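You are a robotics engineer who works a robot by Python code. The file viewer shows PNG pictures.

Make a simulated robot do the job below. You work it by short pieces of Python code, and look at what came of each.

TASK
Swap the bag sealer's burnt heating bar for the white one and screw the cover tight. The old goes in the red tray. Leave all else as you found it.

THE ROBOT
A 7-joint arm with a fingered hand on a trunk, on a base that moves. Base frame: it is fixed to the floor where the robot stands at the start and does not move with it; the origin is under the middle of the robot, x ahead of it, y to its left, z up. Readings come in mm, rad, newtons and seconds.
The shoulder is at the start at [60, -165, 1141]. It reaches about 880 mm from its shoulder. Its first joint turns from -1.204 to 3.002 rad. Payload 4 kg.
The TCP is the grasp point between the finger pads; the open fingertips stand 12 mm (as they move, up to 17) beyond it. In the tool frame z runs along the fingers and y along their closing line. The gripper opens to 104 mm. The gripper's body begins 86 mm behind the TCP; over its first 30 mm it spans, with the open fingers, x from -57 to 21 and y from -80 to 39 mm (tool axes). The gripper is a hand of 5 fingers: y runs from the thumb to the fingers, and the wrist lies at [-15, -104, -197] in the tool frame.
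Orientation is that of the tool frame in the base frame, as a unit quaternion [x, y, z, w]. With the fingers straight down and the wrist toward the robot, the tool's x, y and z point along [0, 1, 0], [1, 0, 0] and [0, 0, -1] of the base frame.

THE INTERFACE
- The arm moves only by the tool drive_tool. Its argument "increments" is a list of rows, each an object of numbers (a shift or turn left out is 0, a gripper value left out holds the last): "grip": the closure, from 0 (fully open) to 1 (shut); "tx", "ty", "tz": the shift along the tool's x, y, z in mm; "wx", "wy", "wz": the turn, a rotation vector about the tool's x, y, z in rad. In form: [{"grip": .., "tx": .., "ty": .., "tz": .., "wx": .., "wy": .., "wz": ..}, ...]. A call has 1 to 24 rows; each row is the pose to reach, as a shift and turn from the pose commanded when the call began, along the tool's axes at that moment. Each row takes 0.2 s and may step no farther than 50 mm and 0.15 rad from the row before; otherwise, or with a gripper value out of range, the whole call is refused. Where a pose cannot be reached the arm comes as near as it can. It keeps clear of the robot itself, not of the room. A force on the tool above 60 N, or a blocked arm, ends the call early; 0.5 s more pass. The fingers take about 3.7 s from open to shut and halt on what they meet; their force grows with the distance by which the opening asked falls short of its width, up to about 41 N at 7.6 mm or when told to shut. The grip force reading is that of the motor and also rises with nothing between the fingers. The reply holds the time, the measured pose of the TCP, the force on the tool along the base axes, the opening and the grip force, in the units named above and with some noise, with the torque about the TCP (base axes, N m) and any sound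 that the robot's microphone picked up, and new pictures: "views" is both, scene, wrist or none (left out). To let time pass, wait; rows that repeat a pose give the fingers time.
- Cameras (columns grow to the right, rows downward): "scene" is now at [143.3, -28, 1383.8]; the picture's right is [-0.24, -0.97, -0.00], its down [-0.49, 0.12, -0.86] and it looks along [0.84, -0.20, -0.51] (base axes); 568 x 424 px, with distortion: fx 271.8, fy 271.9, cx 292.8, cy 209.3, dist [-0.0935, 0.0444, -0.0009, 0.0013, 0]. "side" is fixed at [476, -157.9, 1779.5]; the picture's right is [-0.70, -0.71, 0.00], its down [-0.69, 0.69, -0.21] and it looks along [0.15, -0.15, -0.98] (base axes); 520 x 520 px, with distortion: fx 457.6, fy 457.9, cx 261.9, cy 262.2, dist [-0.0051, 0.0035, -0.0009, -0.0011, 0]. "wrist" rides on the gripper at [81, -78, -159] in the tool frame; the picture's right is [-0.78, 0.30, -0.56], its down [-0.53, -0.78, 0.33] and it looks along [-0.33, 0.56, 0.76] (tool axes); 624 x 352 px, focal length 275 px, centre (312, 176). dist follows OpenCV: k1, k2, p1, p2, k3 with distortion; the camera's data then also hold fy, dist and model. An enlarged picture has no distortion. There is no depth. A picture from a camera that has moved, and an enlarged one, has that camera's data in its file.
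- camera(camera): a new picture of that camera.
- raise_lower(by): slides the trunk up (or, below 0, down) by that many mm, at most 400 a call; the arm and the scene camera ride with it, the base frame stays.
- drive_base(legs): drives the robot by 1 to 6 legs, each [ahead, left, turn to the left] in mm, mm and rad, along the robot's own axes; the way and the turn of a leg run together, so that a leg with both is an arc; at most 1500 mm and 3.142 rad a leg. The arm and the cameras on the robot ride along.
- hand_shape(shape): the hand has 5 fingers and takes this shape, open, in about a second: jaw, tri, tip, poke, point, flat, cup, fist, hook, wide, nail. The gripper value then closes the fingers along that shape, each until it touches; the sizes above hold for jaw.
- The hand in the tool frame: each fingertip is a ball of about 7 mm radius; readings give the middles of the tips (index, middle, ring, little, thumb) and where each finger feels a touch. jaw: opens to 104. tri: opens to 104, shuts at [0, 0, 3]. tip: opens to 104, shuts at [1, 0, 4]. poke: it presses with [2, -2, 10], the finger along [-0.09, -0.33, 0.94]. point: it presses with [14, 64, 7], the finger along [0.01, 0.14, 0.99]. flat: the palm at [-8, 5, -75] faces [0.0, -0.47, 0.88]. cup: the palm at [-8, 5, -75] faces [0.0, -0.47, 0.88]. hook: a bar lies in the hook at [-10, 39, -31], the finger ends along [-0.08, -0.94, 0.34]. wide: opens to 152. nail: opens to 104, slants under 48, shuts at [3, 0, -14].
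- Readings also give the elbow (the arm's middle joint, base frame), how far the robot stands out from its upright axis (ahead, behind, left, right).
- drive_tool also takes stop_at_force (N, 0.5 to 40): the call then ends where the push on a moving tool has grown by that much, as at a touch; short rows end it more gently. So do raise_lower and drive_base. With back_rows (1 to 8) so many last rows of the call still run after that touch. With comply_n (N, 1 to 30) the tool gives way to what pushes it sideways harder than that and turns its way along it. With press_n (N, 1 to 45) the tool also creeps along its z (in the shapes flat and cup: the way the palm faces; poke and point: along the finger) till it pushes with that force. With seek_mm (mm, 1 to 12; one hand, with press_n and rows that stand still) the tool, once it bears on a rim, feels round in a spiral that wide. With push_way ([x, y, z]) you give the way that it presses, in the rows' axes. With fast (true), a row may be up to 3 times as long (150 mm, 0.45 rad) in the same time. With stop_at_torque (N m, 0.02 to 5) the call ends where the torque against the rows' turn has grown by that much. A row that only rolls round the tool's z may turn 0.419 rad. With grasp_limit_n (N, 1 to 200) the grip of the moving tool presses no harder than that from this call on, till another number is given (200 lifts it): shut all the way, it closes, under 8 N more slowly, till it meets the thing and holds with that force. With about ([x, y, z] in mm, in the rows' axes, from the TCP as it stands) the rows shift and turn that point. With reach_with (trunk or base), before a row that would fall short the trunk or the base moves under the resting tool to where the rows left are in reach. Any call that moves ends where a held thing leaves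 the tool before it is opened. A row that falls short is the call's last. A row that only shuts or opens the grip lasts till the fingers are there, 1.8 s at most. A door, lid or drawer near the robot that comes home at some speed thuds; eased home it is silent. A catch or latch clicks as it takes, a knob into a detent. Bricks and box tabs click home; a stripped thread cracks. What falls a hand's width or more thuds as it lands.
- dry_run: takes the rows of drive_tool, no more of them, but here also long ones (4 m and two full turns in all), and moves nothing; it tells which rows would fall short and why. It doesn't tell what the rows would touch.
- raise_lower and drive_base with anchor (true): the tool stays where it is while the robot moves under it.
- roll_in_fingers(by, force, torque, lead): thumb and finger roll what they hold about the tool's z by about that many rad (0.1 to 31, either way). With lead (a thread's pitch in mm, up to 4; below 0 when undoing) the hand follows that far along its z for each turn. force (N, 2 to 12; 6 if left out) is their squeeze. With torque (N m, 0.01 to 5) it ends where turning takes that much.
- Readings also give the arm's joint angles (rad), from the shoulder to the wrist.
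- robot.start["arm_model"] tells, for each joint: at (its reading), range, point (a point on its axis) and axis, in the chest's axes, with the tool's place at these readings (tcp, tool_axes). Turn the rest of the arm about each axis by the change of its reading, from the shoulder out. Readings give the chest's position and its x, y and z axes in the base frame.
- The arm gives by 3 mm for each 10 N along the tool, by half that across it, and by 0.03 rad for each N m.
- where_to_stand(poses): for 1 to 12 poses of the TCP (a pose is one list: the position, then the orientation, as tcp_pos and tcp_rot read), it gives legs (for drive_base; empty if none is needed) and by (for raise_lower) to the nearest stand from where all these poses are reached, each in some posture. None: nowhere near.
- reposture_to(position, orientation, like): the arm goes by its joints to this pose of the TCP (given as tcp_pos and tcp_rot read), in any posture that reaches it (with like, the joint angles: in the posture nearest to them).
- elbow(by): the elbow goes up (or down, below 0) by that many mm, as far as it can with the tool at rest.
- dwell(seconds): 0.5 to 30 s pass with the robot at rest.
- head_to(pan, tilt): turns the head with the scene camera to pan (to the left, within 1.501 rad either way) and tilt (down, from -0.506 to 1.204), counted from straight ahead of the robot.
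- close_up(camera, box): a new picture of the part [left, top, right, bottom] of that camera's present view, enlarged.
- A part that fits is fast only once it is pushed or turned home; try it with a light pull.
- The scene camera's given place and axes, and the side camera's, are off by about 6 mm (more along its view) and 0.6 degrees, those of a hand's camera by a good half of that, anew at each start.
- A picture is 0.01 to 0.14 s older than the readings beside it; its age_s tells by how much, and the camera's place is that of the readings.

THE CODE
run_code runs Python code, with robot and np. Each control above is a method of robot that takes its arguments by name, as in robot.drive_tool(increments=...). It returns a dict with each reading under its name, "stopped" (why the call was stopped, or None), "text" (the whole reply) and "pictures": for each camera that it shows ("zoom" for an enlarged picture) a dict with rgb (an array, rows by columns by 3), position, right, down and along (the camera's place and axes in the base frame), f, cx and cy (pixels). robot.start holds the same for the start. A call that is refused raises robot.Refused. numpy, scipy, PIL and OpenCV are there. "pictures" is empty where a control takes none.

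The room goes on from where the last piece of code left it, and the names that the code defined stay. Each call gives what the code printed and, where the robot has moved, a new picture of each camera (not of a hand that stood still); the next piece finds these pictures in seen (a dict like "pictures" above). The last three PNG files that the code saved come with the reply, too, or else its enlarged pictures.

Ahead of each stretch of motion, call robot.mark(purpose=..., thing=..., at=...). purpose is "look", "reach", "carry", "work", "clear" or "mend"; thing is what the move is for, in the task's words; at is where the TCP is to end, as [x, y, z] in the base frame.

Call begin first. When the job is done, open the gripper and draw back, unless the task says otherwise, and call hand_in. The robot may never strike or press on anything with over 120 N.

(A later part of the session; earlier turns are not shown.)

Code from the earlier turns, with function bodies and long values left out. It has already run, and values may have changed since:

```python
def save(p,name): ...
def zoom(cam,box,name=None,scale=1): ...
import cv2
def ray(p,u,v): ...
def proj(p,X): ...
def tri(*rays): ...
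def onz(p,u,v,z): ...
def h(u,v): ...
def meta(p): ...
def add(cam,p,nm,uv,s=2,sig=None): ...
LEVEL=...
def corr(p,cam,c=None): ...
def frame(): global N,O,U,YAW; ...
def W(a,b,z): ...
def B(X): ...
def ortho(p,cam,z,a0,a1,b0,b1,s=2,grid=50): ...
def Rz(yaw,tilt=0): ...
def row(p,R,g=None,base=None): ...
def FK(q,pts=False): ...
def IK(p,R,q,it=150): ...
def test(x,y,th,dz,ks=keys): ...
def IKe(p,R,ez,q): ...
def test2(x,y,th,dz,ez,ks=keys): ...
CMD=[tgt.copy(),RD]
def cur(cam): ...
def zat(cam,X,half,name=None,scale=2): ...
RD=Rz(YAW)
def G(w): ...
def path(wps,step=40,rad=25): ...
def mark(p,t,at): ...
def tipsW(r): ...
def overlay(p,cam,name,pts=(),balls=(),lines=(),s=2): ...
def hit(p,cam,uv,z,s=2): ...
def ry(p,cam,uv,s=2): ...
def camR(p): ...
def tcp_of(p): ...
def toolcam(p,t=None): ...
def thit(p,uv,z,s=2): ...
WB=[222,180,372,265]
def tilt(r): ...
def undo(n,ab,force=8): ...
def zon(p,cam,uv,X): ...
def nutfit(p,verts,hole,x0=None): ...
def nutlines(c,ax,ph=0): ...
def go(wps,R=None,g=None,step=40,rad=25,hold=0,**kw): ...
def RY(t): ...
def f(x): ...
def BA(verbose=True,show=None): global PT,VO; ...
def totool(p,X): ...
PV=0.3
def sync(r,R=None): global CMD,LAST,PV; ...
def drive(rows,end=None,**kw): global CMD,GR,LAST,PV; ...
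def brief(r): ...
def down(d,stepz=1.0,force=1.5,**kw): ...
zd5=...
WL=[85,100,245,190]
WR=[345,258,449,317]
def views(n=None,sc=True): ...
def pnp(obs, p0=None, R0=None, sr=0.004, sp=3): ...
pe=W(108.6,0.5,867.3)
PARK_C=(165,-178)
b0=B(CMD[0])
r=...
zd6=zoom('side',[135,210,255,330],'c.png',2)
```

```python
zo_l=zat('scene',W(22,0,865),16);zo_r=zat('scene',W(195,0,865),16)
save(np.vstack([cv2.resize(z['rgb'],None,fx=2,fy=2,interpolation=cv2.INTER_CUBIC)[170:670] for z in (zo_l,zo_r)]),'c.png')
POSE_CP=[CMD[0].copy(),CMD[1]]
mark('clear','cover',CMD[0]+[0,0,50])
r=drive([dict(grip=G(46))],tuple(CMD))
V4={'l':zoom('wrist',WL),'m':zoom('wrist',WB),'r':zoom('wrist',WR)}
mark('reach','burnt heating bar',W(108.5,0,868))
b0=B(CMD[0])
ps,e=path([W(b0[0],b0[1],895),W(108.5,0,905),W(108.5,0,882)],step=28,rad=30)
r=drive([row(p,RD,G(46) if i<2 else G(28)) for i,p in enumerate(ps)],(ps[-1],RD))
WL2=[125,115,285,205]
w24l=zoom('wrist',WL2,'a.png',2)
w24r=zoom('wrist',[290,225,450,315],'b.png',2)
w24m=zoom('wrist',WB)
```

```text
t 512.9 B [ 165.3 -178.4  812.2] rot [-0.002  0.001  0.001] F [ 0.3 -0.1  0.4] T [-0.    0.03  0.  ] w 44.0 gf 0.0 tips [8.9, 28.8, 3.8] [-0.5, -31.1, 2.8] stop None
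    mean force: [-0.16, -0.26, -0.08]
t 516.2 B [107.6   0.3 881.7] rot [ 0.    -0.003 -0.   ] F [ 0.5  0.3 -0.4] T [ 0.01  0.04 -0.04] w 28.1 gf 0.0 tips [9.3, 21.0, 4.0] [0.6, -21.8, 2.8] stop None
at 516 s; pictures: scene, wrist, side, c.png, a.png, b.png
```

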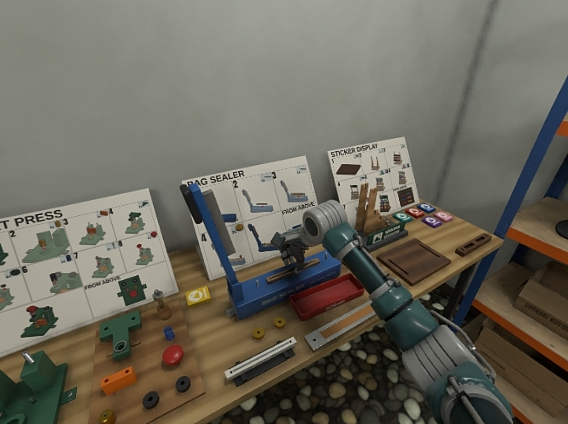

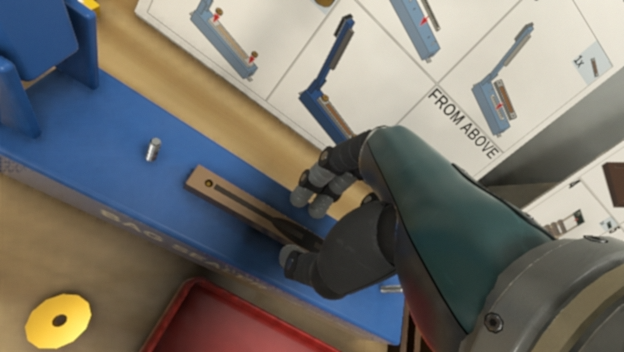

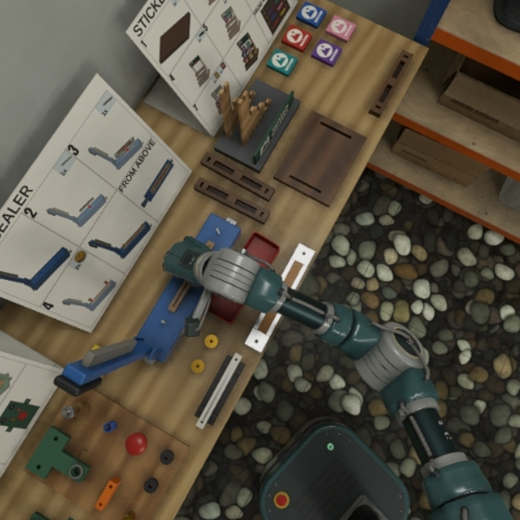

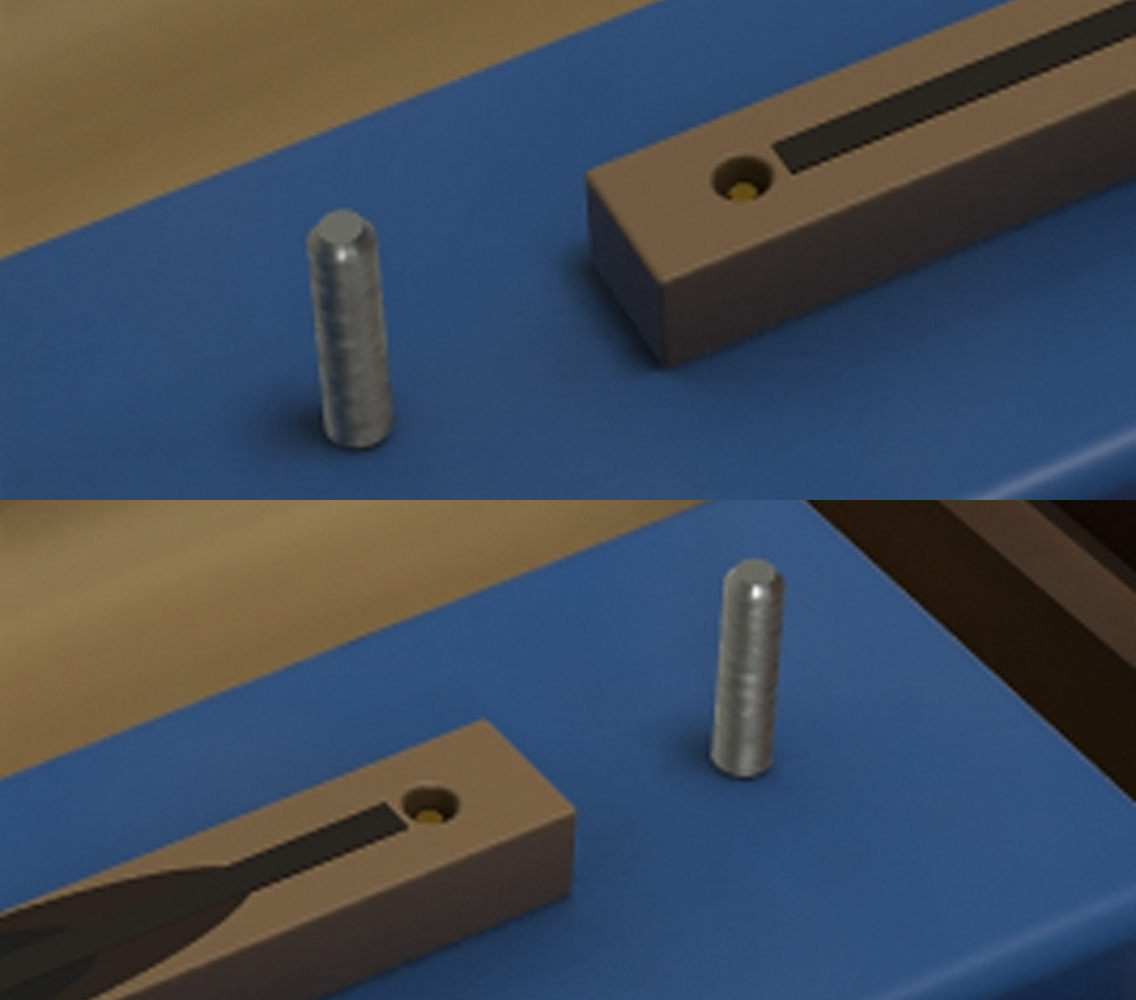

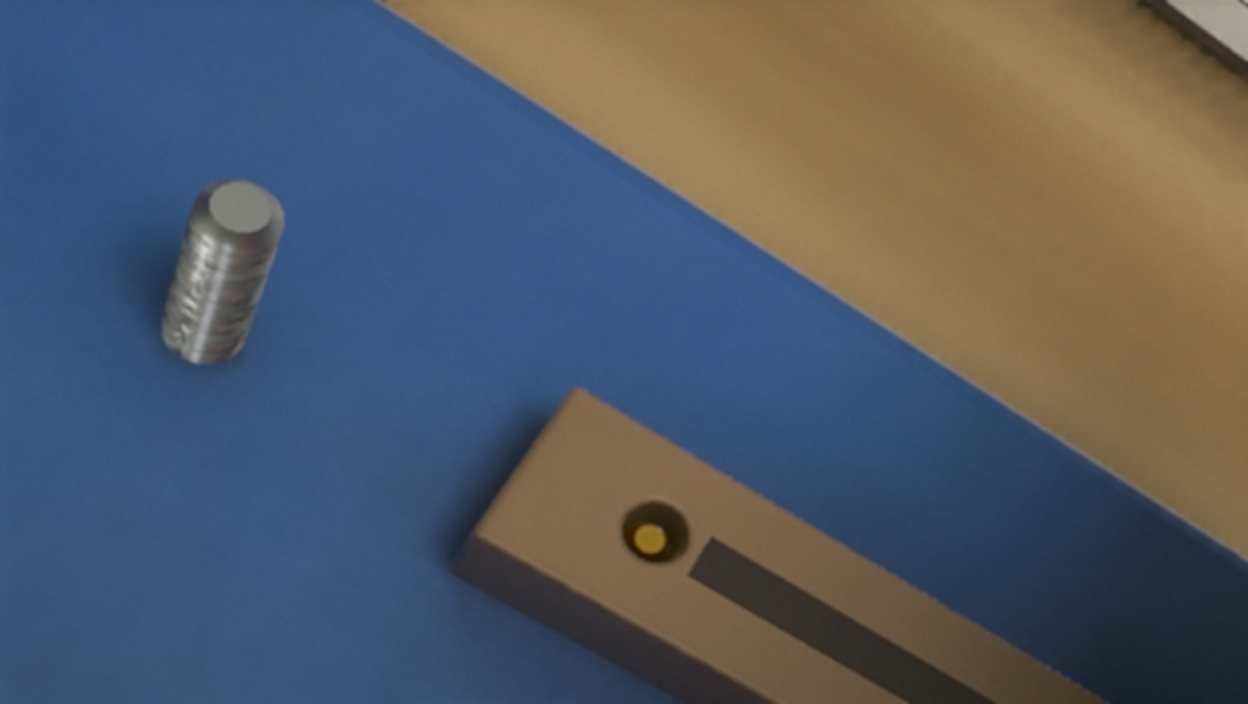

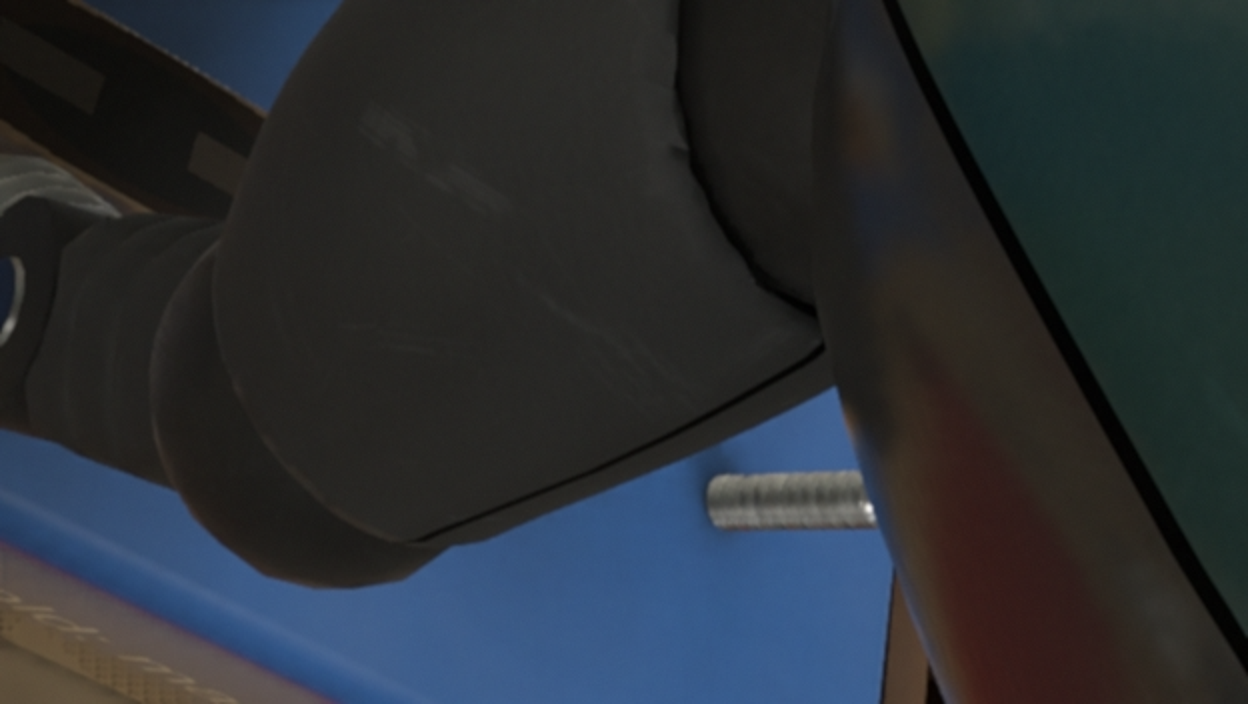

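```python
for nm,a in [('studL',(342,228)),('oL',(742,178)),('pinL',(742,194)),('oLb',(586,175)),('oLf',(665,284)),('oLfb',(668,368))]: add('scene',zo_l,nm,(a[0],a[1]+170),sig=1)
for nm,a in [('studR',(755,573)),('oR',(430,804)),('pinR',(429,819)),('oRb',(487,718)),('oRf',(576,810))]: add('scene',zo_r,nm,(a[0],a[1]-500+170),sig=1)
for nm,a in [('studL',(237,964)),('studR',(713,168)),('oL',(336,826)),('pinL',(337,827)),('oR',(639,317)),('pinR',(640,318)),('oLb',(281,855)),('oLf',(339,888)),('oRb',(638,260)),('oRf',(695,291))]: add('side',zd6,nm,a)
for nm,a in [('studL',(241,207)),('oL',(656,531)),('pinL',(650,539)),('oLb',(579,386)),('oLf',(475,535)),('oLfb',(451,573))]: add('wrist',w24l,nm,a,sig=.8)
LEVEL+=[['oL','oR','oLb','oLf','oRb','oRf'],['pinL','pinR']]
BA(show=['studL','studR','oL','oR','pinL','pinR','oLb','oLf','oLfb','oRb','oRf','holeL','holeR','seamLf'])
PT['baseR']=PT['studR'].copy();PT['baseR'][2]=PT['oLfb'][2]
p_,R_=pnp([(w24l,(241,207),PT['studL']),(w24l,(656,531),PT['oL']),(w24l,(579,386),PT['oLb']),(w24l,(475,535),PT['oLf']),(w24r,(726,503),PT['baseR'])])
```

```text
cost 43.32123603818542 215
scene [ 4.687 -0.991  7.597] [0.25  0.076 0.241] sd [1.268 1.648 1.561] [0.125 0.101 0.086]
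side [-0.622  3.798 -9.605] [-0.13  -0.155  0.016] sd [2.21  2.194 1.989] [0.13  0.133 0.103]
wrist [ 3.851 -1.579 -2.148] [-0.048  0.211  0.153] sd [0.584 0.604 0.849] [0.102 0.097 0.104]
holeL [-134.2 -162.9  823.5] [0.8 0.8 0.8]
holeR [   5.6 -161.7  823.6] [0.6 0.5 0.8]
oL [ 38.5  -0.6 866.1] [0.6 0.5 0.9]
oLb [ 26.8   7.1 866. ] [0.7 0.6 0.9]
oLf [ 26.9  -8.8 866.1] [0.6 0.5 0.9]
oLfb [ 26.9  -8.5 855.6] [0.7 0.5 1. ]
oR [178.2  -0.5 866.1] [0.6 0.5 0.9]
oRb [190.2   7.  866.1] [0.7 0.5 0.9]
oRf [190.   -8.6 866.1] [0.6 0.5 0.9]
pinL [ 38.5  -0.6 864.1] [0.7 0.5 0.9]
pinR [178.4  -0.3 864. ] [0.7 0.5 0.9]
seamLf [ 22.7 -20.1 868. ] [0.6 0.5 0.8]
studL [  0.7  -0.6 879. ] [0.6 0.6 0.8]
studR [216.2  -0.3 878.9] [0.6 0.5 0.8]
[('side', 'seamLf', array([0.19, 0.51])), ('wrist', 't2', array([0.01, 0.74])), ('wrist', 'rimc', array([ 0.7 , -0.04])), ('scene', 'rimc', array([0.92, 0.51]))]
pnp [106.91  -0.23 880.64] [ 0.001 -0.002  0.   ] maxres 0.11637716317954716
at 516 s; pictures: none, as the robot has not moved
```

```python
def setcmd(p,R):
    global CMD,PV
    CMD=[p.copy(),R];PV=0.0
setcmd(p_,R_)
r=go([W(108.45,0.1,866.0)],RD,G(24),step=4,stop_at_force=3)
r=drive([dict(grip=1.0)],tuple(CMD),grasp_limit_n=12);print(r['fingertips'])
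def bviews():
    d={'l':zoom('wrist',WL2,'a.png',2),'m':zoom('wrist',WB,'b.png',2),'r':zoom('wrist',WR)}
    d['sl']=zat('scene',W(22,0,865),16);d['sr']=zat('scene',W(195,0,865),16);d['sm']=zat('scene',W(108,0,868),20)
    save(np.vstack([np.hstack([d['sl']['rgb'],d['sr']['rgb']]),np.hstack([d['sm']['rgb'],cv2.resize(d['r']['rgb'],(568,421))])]),'c.png')
    return d
V5=bviews()
```

```text
t 517.8 B [111.2   1.4 867.6] rot [-0.001 -0.004 -0.   ] F [-0.8 -0.2  0.5] T [0.01 0.04 0.02] w 21.1 gf 0.0 tips [8.3, 19.1, 4.5] [0.5, -19.9, 3.4] stop None
    touch: [[11.8, 20.0, 11.8], -, -, -, -]
t 519.1 B [111.1   1.3 867.5] rot [-0.001 -0.004 -0.   ] F [-0.1  0.1  1.8] T [ 0.02 -0.01 -0.04] w 10.1 gf 12.0 tips [9.0, 11.6, 4.6] [-0.2, -13.8, 3.4] stop None
    mean force: [0.41, 0.1, 2.18]
    touch: [[7.6, 7.8, 5.1], [-8.6, 8.0, 3.8], -, -, [-0.6, -9.4, 3.4]]
[[9.0, 11.6, 4.6], [-9.0, 12.0, 3.7], [-25.3, -7.2, -59.8], [-35.4, -8.2, -65.6], [-0.2, -13.8, 3.4]]
at 519 s; pictures: scene, wrist, side, a.png, b.png, c.png
```

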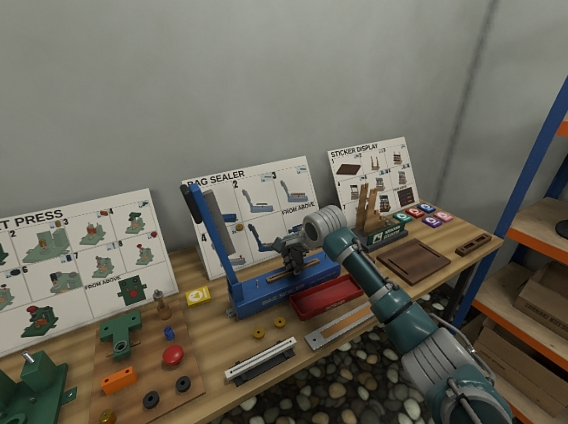

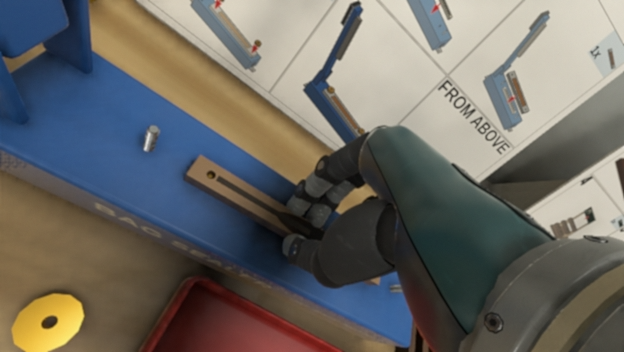

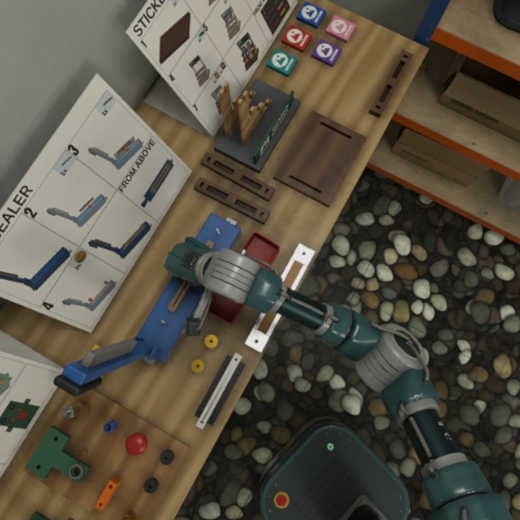

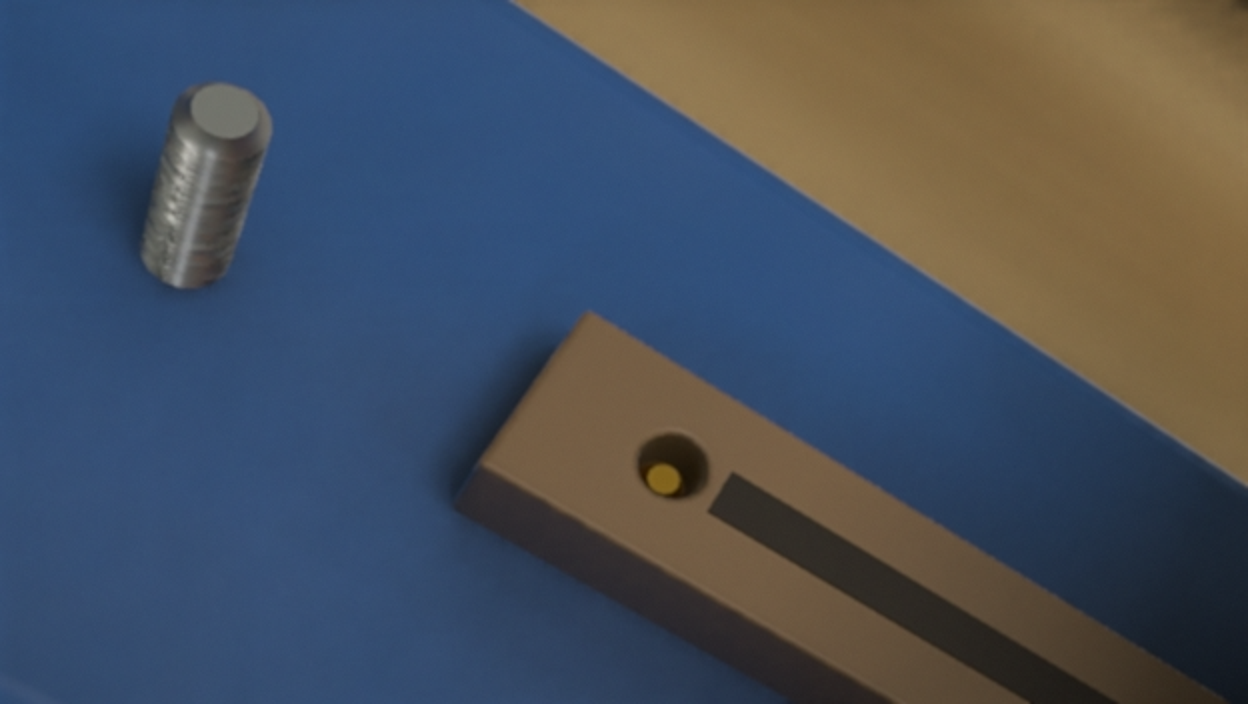

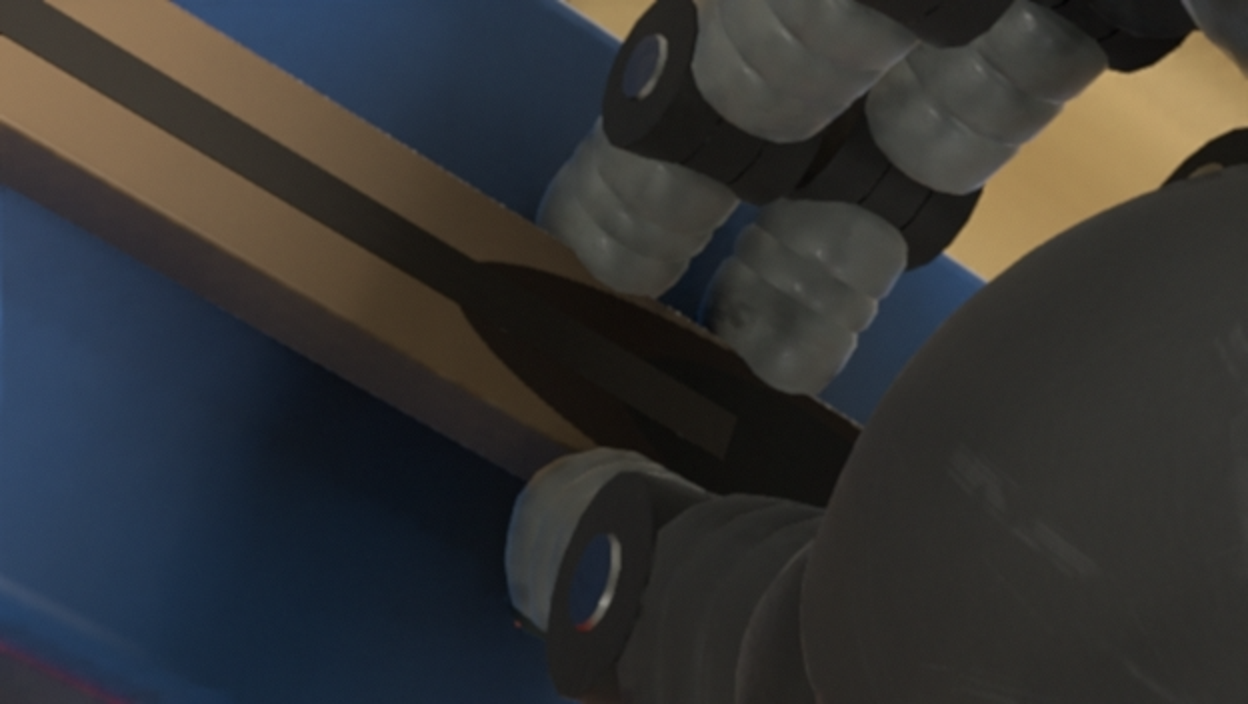

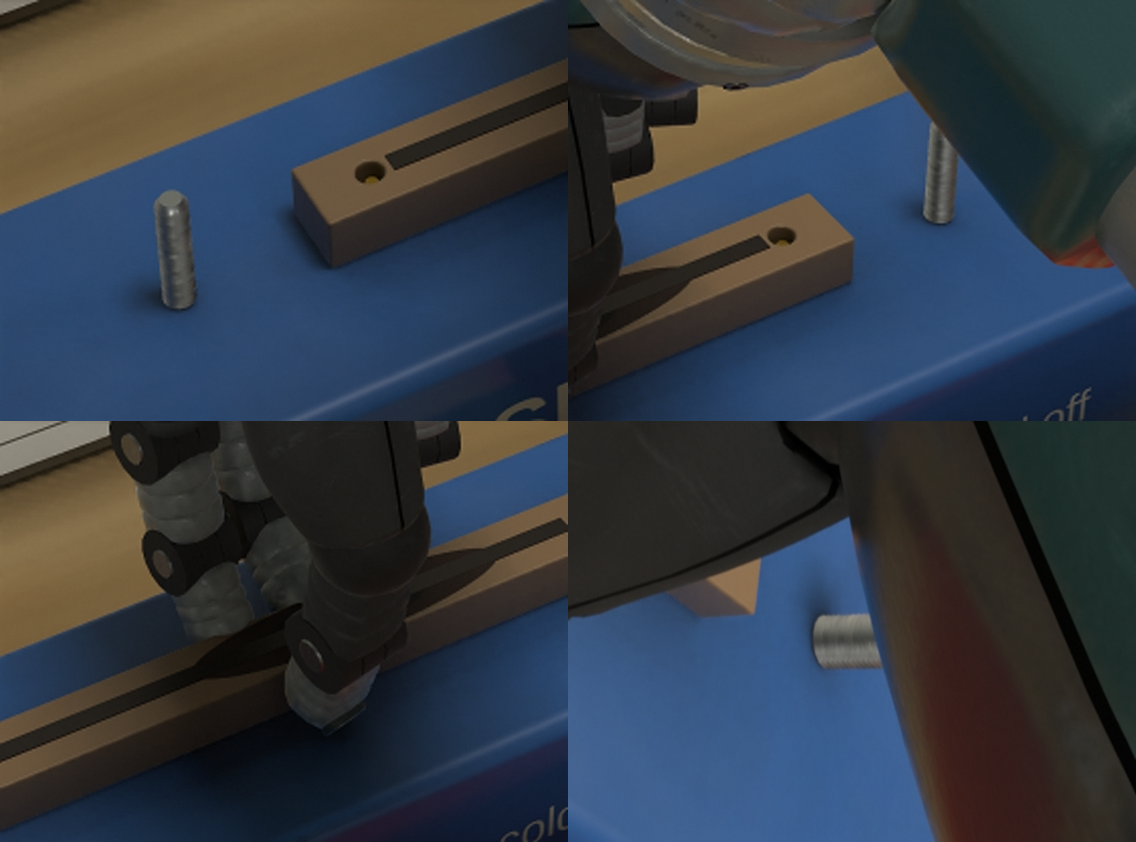

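```python
print([hit(zd6,'side',uv,827.5).round(1) for uv in [(617,820),(1035,203),(858,975),(1040,705),(650,895),(800,985)]])
POSE_B=[CMD[0].copy(),CMD[1]]
p_,R_=pnp([(V5['l'],(225,111),PT['studL']),(V5['l'],(663,479),PT['pinL']),(V5['r'],((822-568)*1248/568,(642-421)*704/421),PT['baseR'])])
mark('carry','burnt heating bar to the red tray',W(159,-92,826))
r=go([CMD[0]+[0,0,16]-0.4*N],step=4,stop_at_force=8,grasp_limit_n=12)
V6=bviews()
```

```text
[array([ 73.2, -50.8, 827.5]), array([257.8, -63.5, 827.5]), array([  69.3, -120.6,  827.5]), array([ 147.7, -126.8,  827.5]), array([ 61.5, -67. , 827.5]), array([  60.4, -109.6,  827.5])]
pnp [109.41   0.59 867.97] [-0.    -0.007 -0.   ] maxres 0.12306370752245144
t 520.9 B [110.   -0.7 882.3] rot [ 0.001 -0.006 -0.   ] F [-0.   0.3 -0.9] T [ 0.04 -0.03  0.01] w 9.5 gf 12.4 tips [9.0, 11.6, 4.6] [-0.2, -13.8, 3.4] stop None
    touch: [[8.5, 7.2, 3.5], [-8.8, 7.2, 3.9], -, -, [0.6, -8.9, 2.4]]
at 521 s; pictures: scene, wrist, side, a.png, b.png, c.png
```

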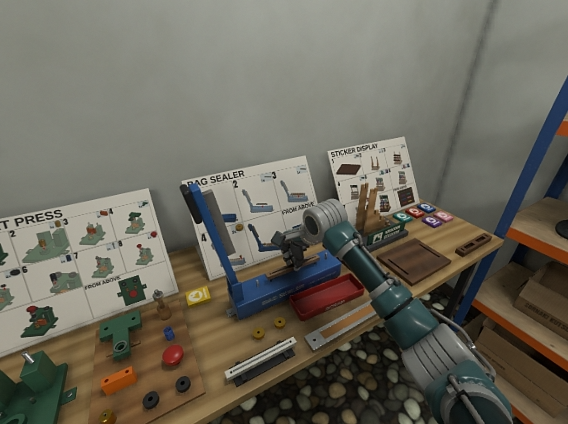

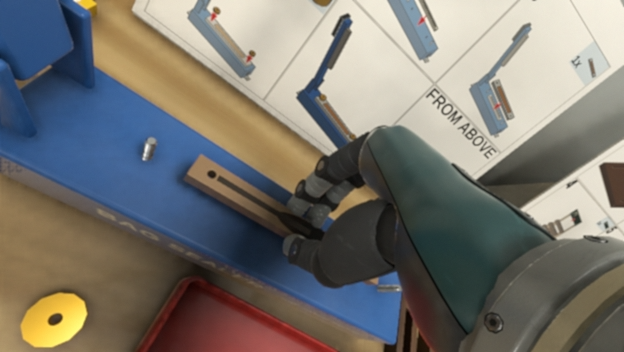

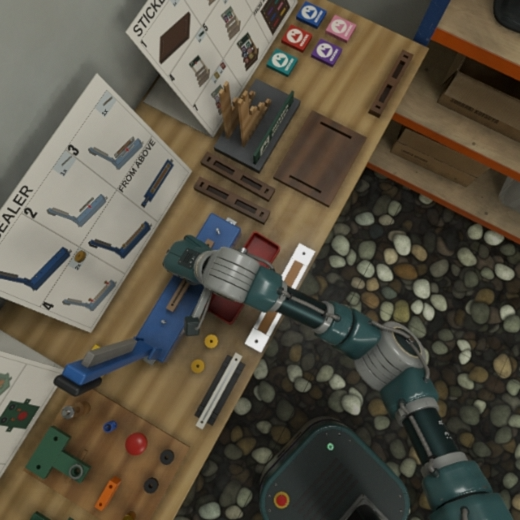

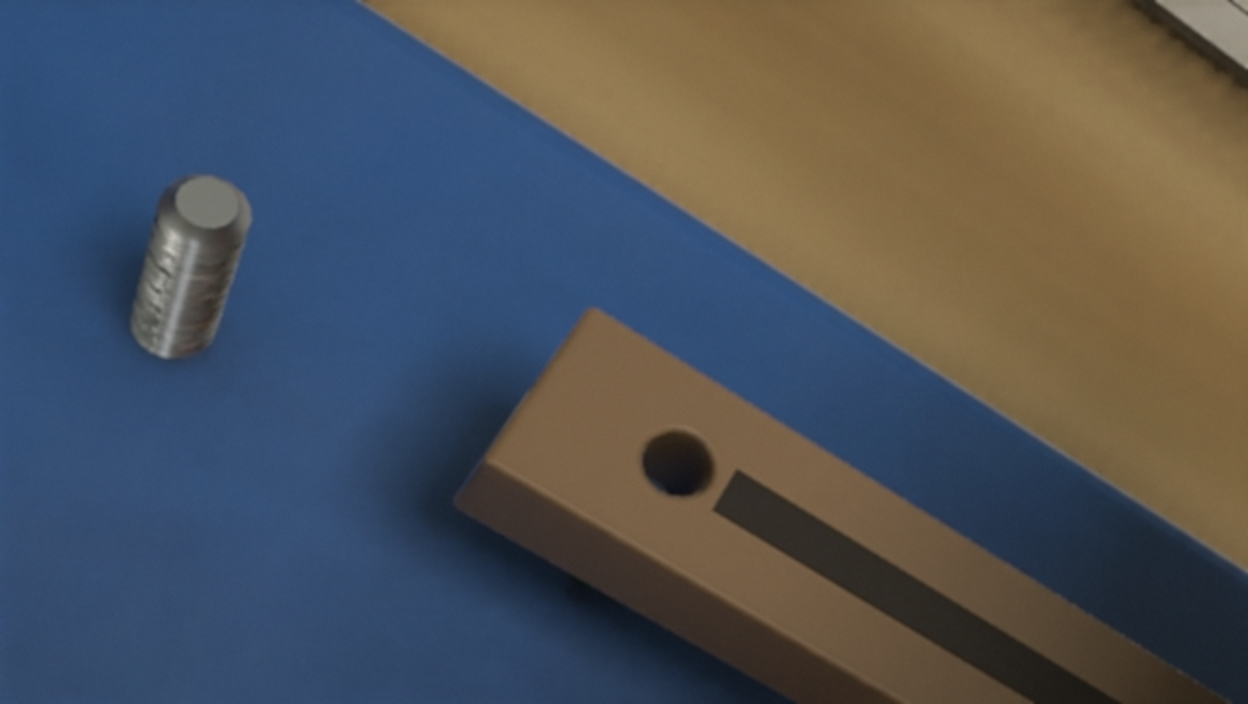

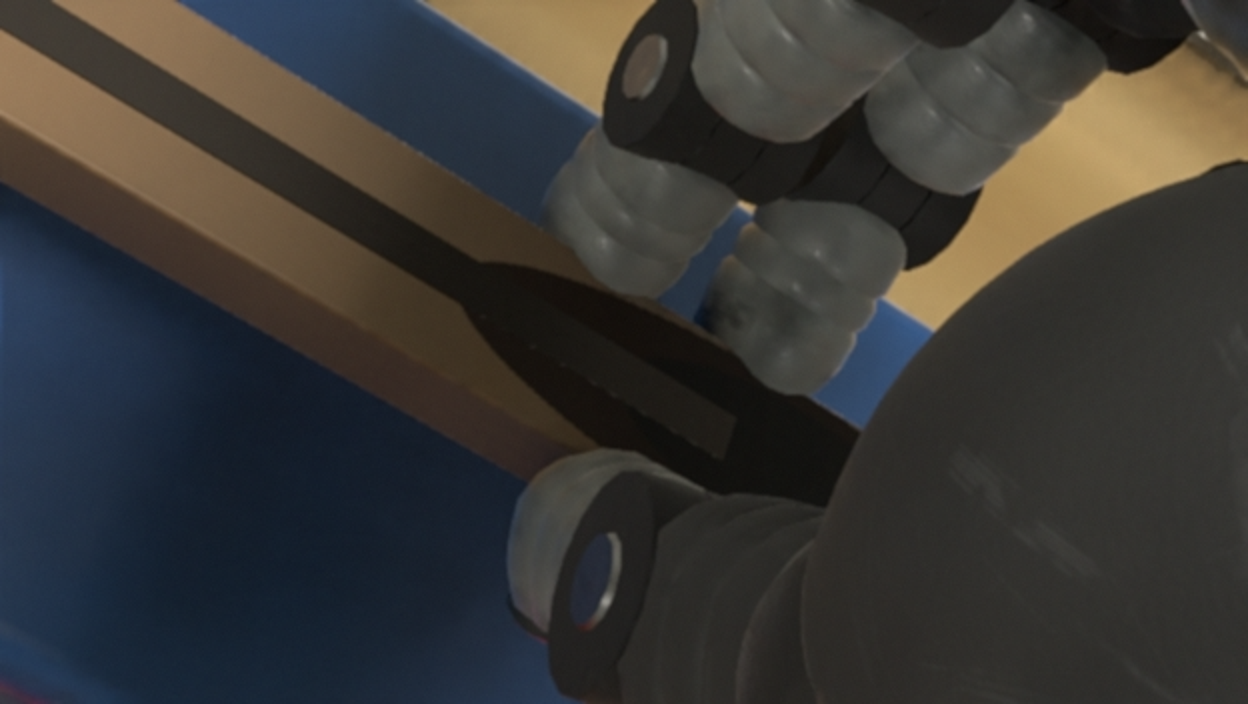

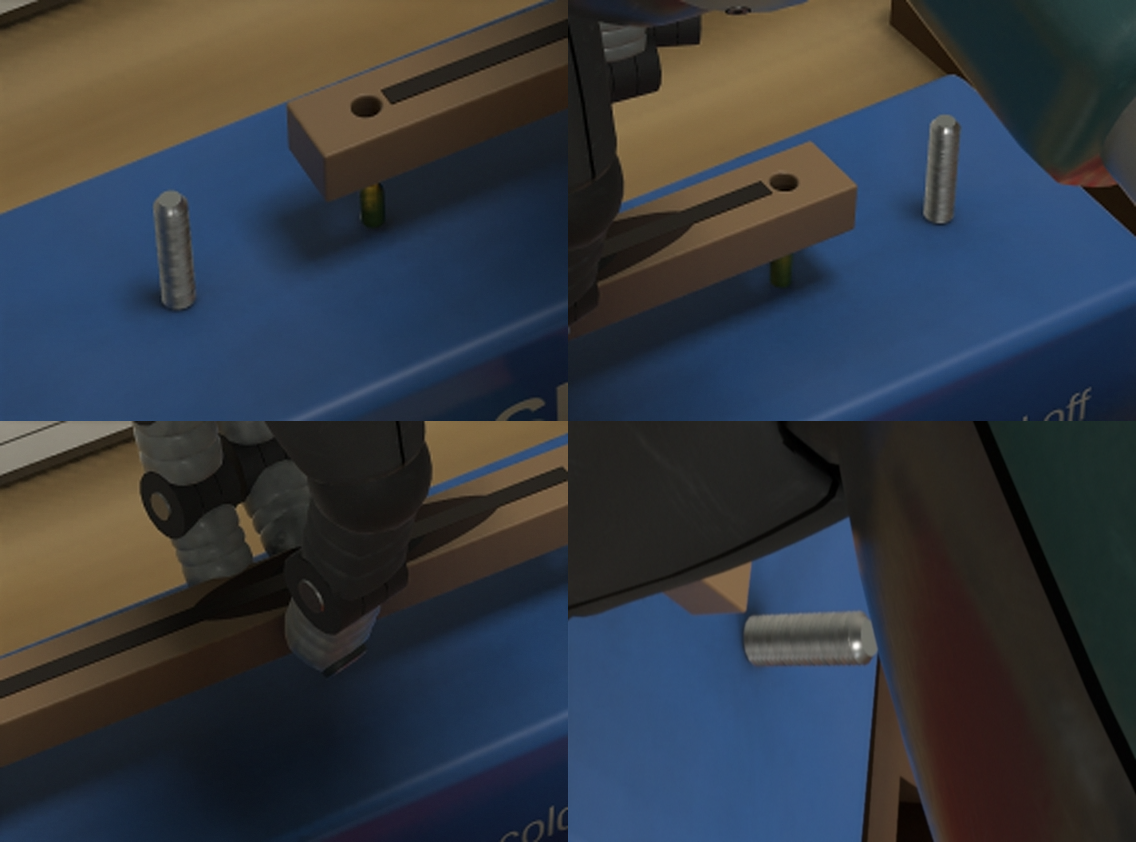

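```python
for uv,x0 in(((645,65),18),((596,582),9.5)):
    o,d=ray(toolcam(V6['m']),*h(*uv));print(o+d*(x0-o[0])/d[0])
b0=B(CMD[0])
r=go([W(b0[0]+3,-22,892),W(161.3,-92.8,885),W(161.3,-92.8,834)],RY(.072),step=18,rad=28,grasp_limit_n=12)
w25=zoom('wrist',[130,130,430,300],'a.png',2)
zs25=zat('scene',W(160,-92,830),45,'b.png')
```

```text
[ 18.     18.539 -11.338]
[  9.5   -24.517 -17.96 ]
t 523.7 B [161.4 -93.4 835.3] rot [0.004 0.005 0.063] F [ 0.3 -0.9 -0.7] T [0.01 0.05 0.01] w 9.5 gf 12.5 tips [9.0, 11.6, 4.6] [-0.2, -13.8, 3.4] stop None
    touch: [[8.7, 6.7, 3.7], [-8.9, 7.5, 4.0], -, -, [0.6, -9.6, 2.6]]
at 524 s; pictures: scene, wrist, side, a.png, b.png
```

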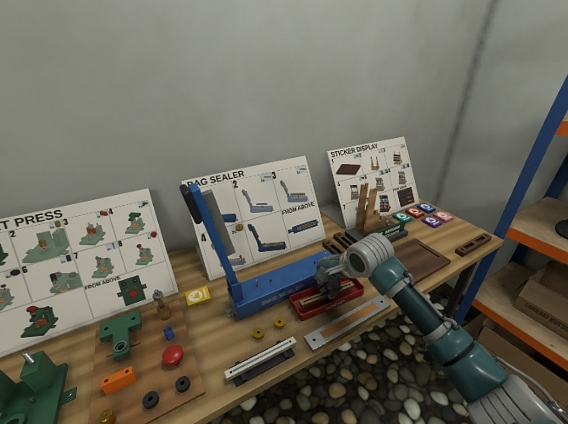

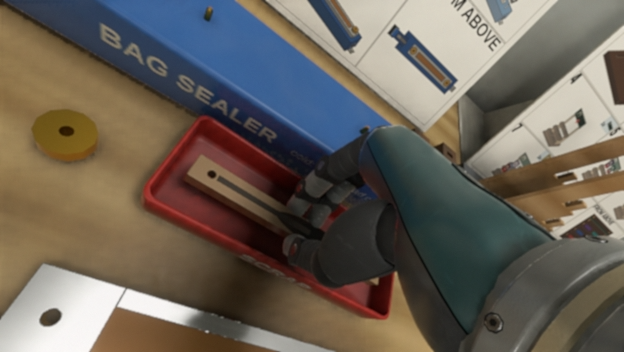

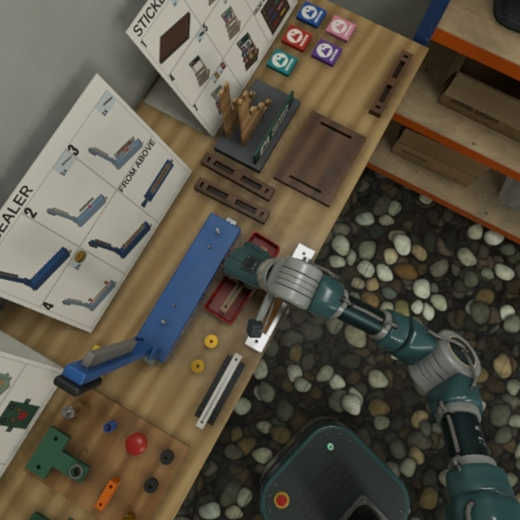

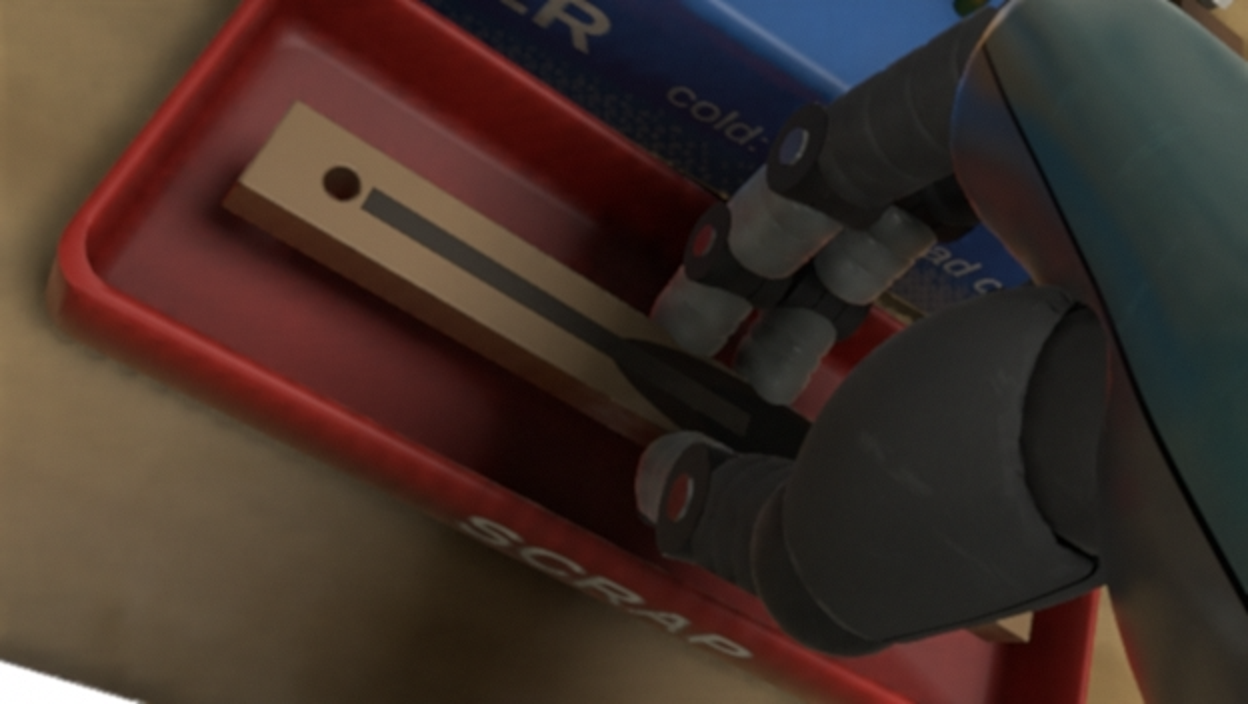

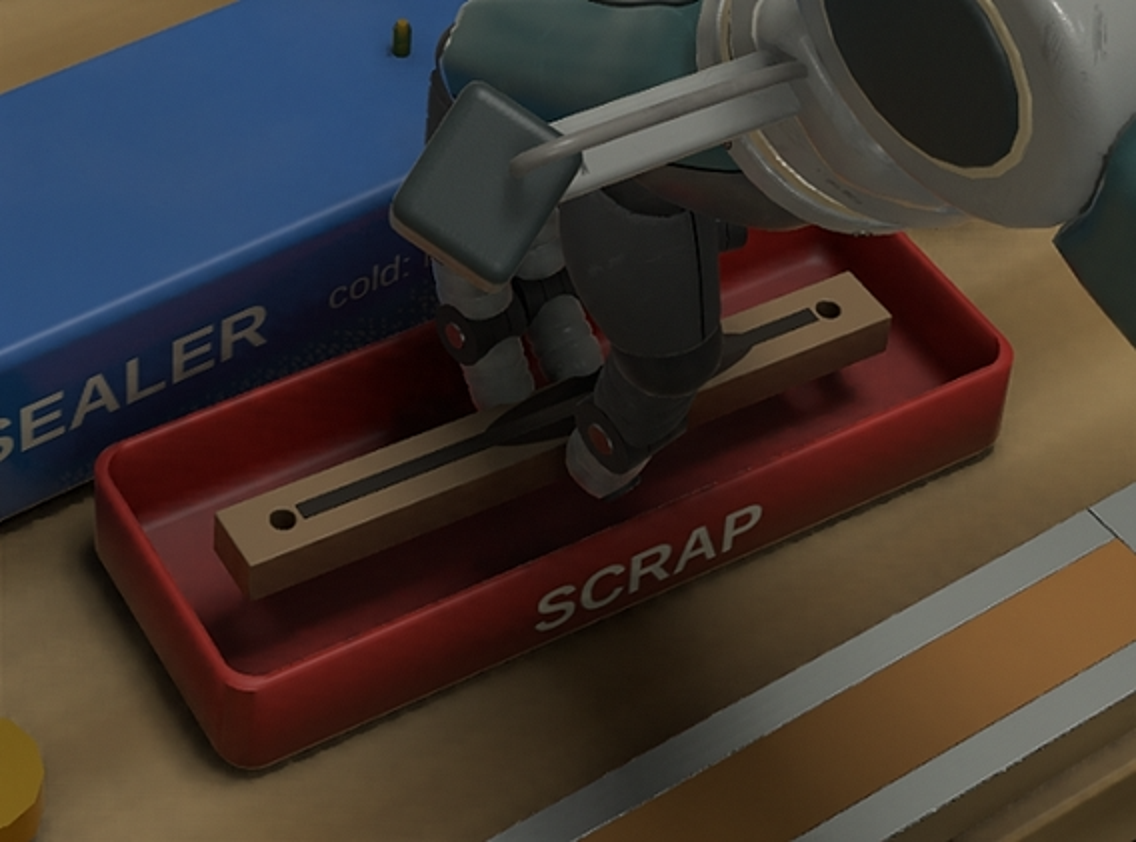

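```python
f_=thit(w25,(430,452),7.5);b_=thit(w25,(600,121),7.5);print(f_,b_)
yc=(f_[1]+b_[1]-3.0)/2;print(yc)
c0=CMD[0].copy();pe=c0+CMD[1].apply([0,np.clip(yc+.5,-3,3),0]);pe[2]=818.5
r=go([pe],RY(.072),step=3,stop_at_force=2.2,grasp_limit_n=12)
mark('clear','burnt heating bar',CMD[0]+[0,0,45])
r=drive([dict(grip=G(18))],tuple(CMD))
zs26=zat('scene',W(160,-92,830),45,'c.png')
w26=zoom('wrist',[130,130,430,300],'a.png',2)
```

```text
[ 39.    -27.593   7.5  ] [38.257 39.561  7.5  ]
4.4844491713634795
t 526.1 B [161.4 -89.4 819.4] rot [-0.004  0.001  0.071] F [0.  0.5 0. ] T [0.03 0.01 0.  ] w 9.5 gf 12.3 tips [9.0, 11.6, 4.6] [-0.2, -13.8, 3.4] stop stopped in row 8: the force on the tool changed by as much as was asked; the commanded pose now lies on the row's line, as far along as the tool got
    touch: [[9.4, 6.9, 4.0], [-8.7, 7.3, 4.4], -, -, [-0.4, -10.7, 1.5]]
t 527.6 B [161.  -89.9 821.6] rot [-0.009  0.002  0.075] F [-0.9  0.6  3.1] T [ 0.02 -0.04 -0.08] w 18.3 gf 0.0 tips [9.3, 16.2, 3.9] [0.5, -15.2, 2.2] stop None
    mean force: [-0.01, 0.16, 1.77]
    touch: [-, [-9.3, 37.3, -5.6], -, -, [0.8, -26.2, -6.4]]
at 528 s; pictures: scene, wrist, side, c.png, a.png
```

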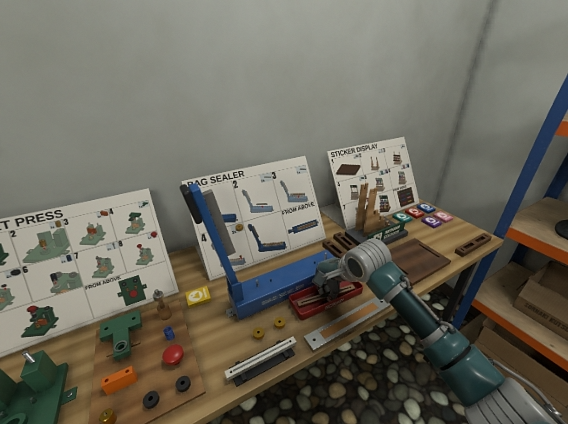

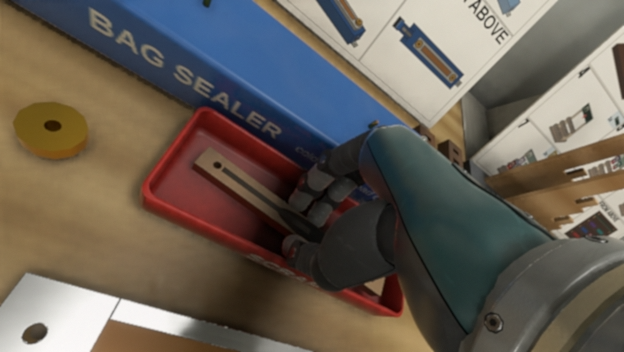

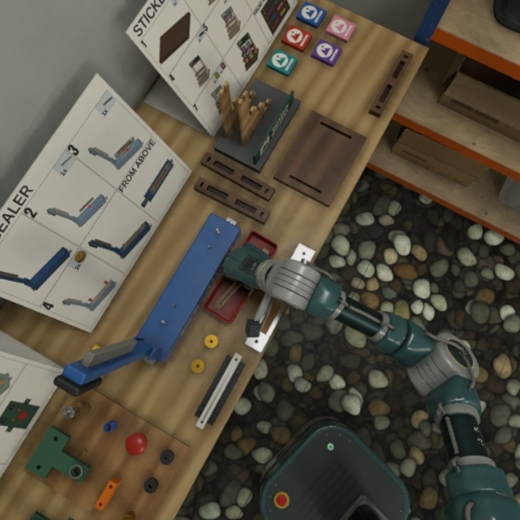

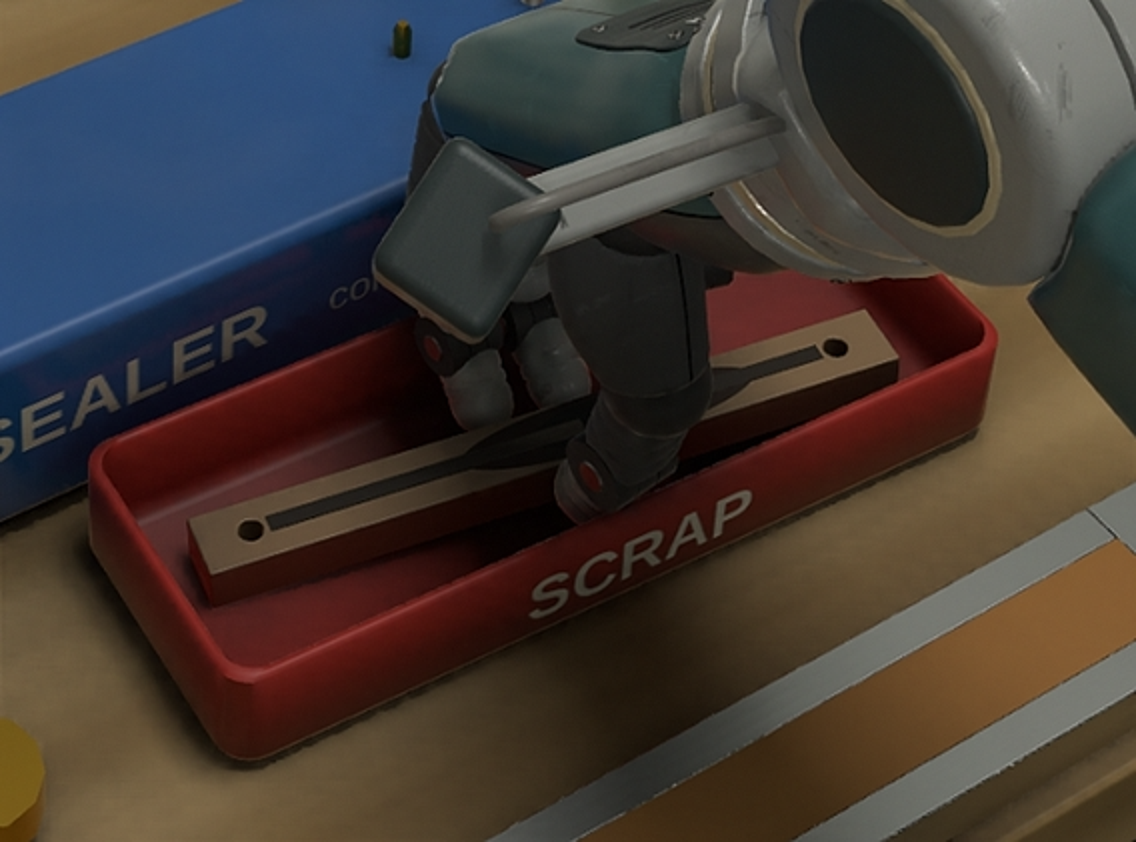

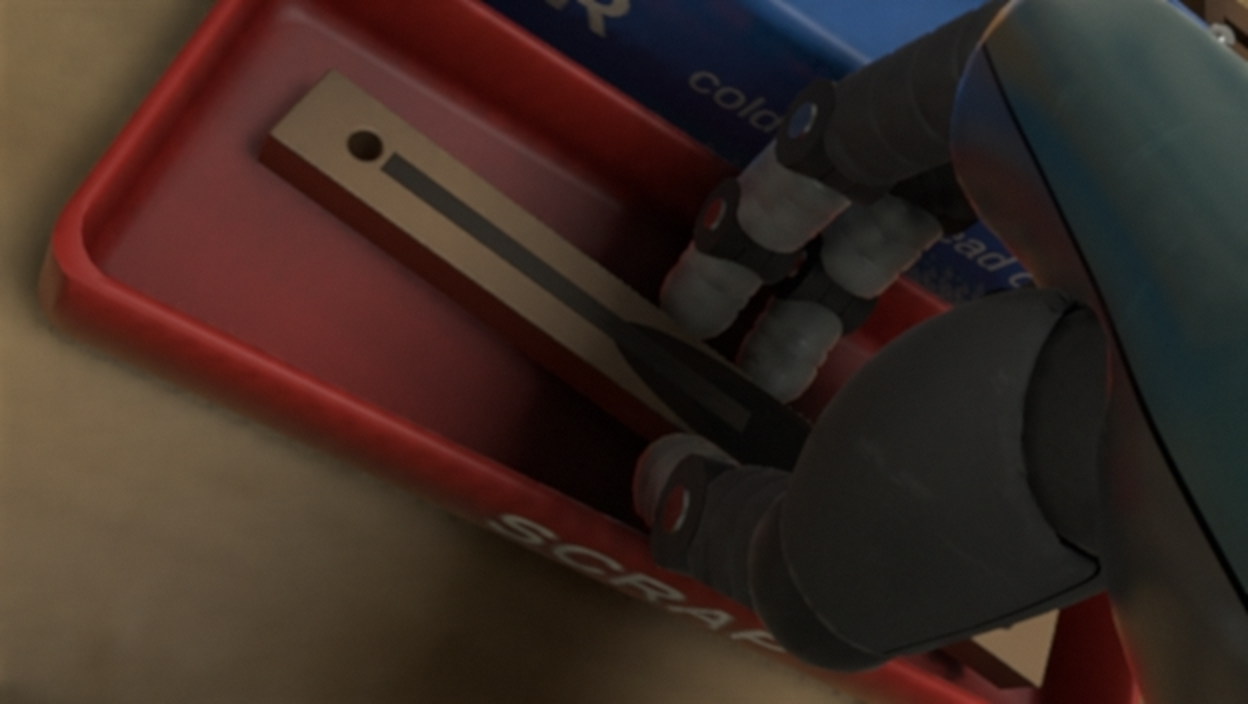

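```python
print(B(tri(ry(w26,'wrist',(365,145)),ry(zs26,'scene',(251,530)))[0]))
print(B(tri(ry(w26,'wrist',(1043,686)),ry(zs26,'scene',(899,359)))[0]))
```

```text
[ 92.189 -73.151 814.093]
[ 239.302 -111.566  822.934]
at 528 s; pictures: none, as the robot has not moved
```

```python
c0=CMD[0].copy();ps=[c0+[0,0,d] for d in (1.5,3,5,8,12,18,27)]
r=drive([row(p,CMD[1],G(22)) for p in ps],(ps[-1],CMD[1]))
zs26=zat('scene',W(160,-92,830),45,'c.png')
```

```text
t 529.7 B [160.7 -89.5 847.3] rot [-0.003  0.002  0.073] F [ 0.   0.  -0.7] T [ 0.02  0.01 -0.01] w 20.3 gf 0.2 tips [9.3, 16.2, 3.9] [0.1, -17.0, 2.5] stop None
at 530 s; pictures: scene, wrist, side, c.png
```

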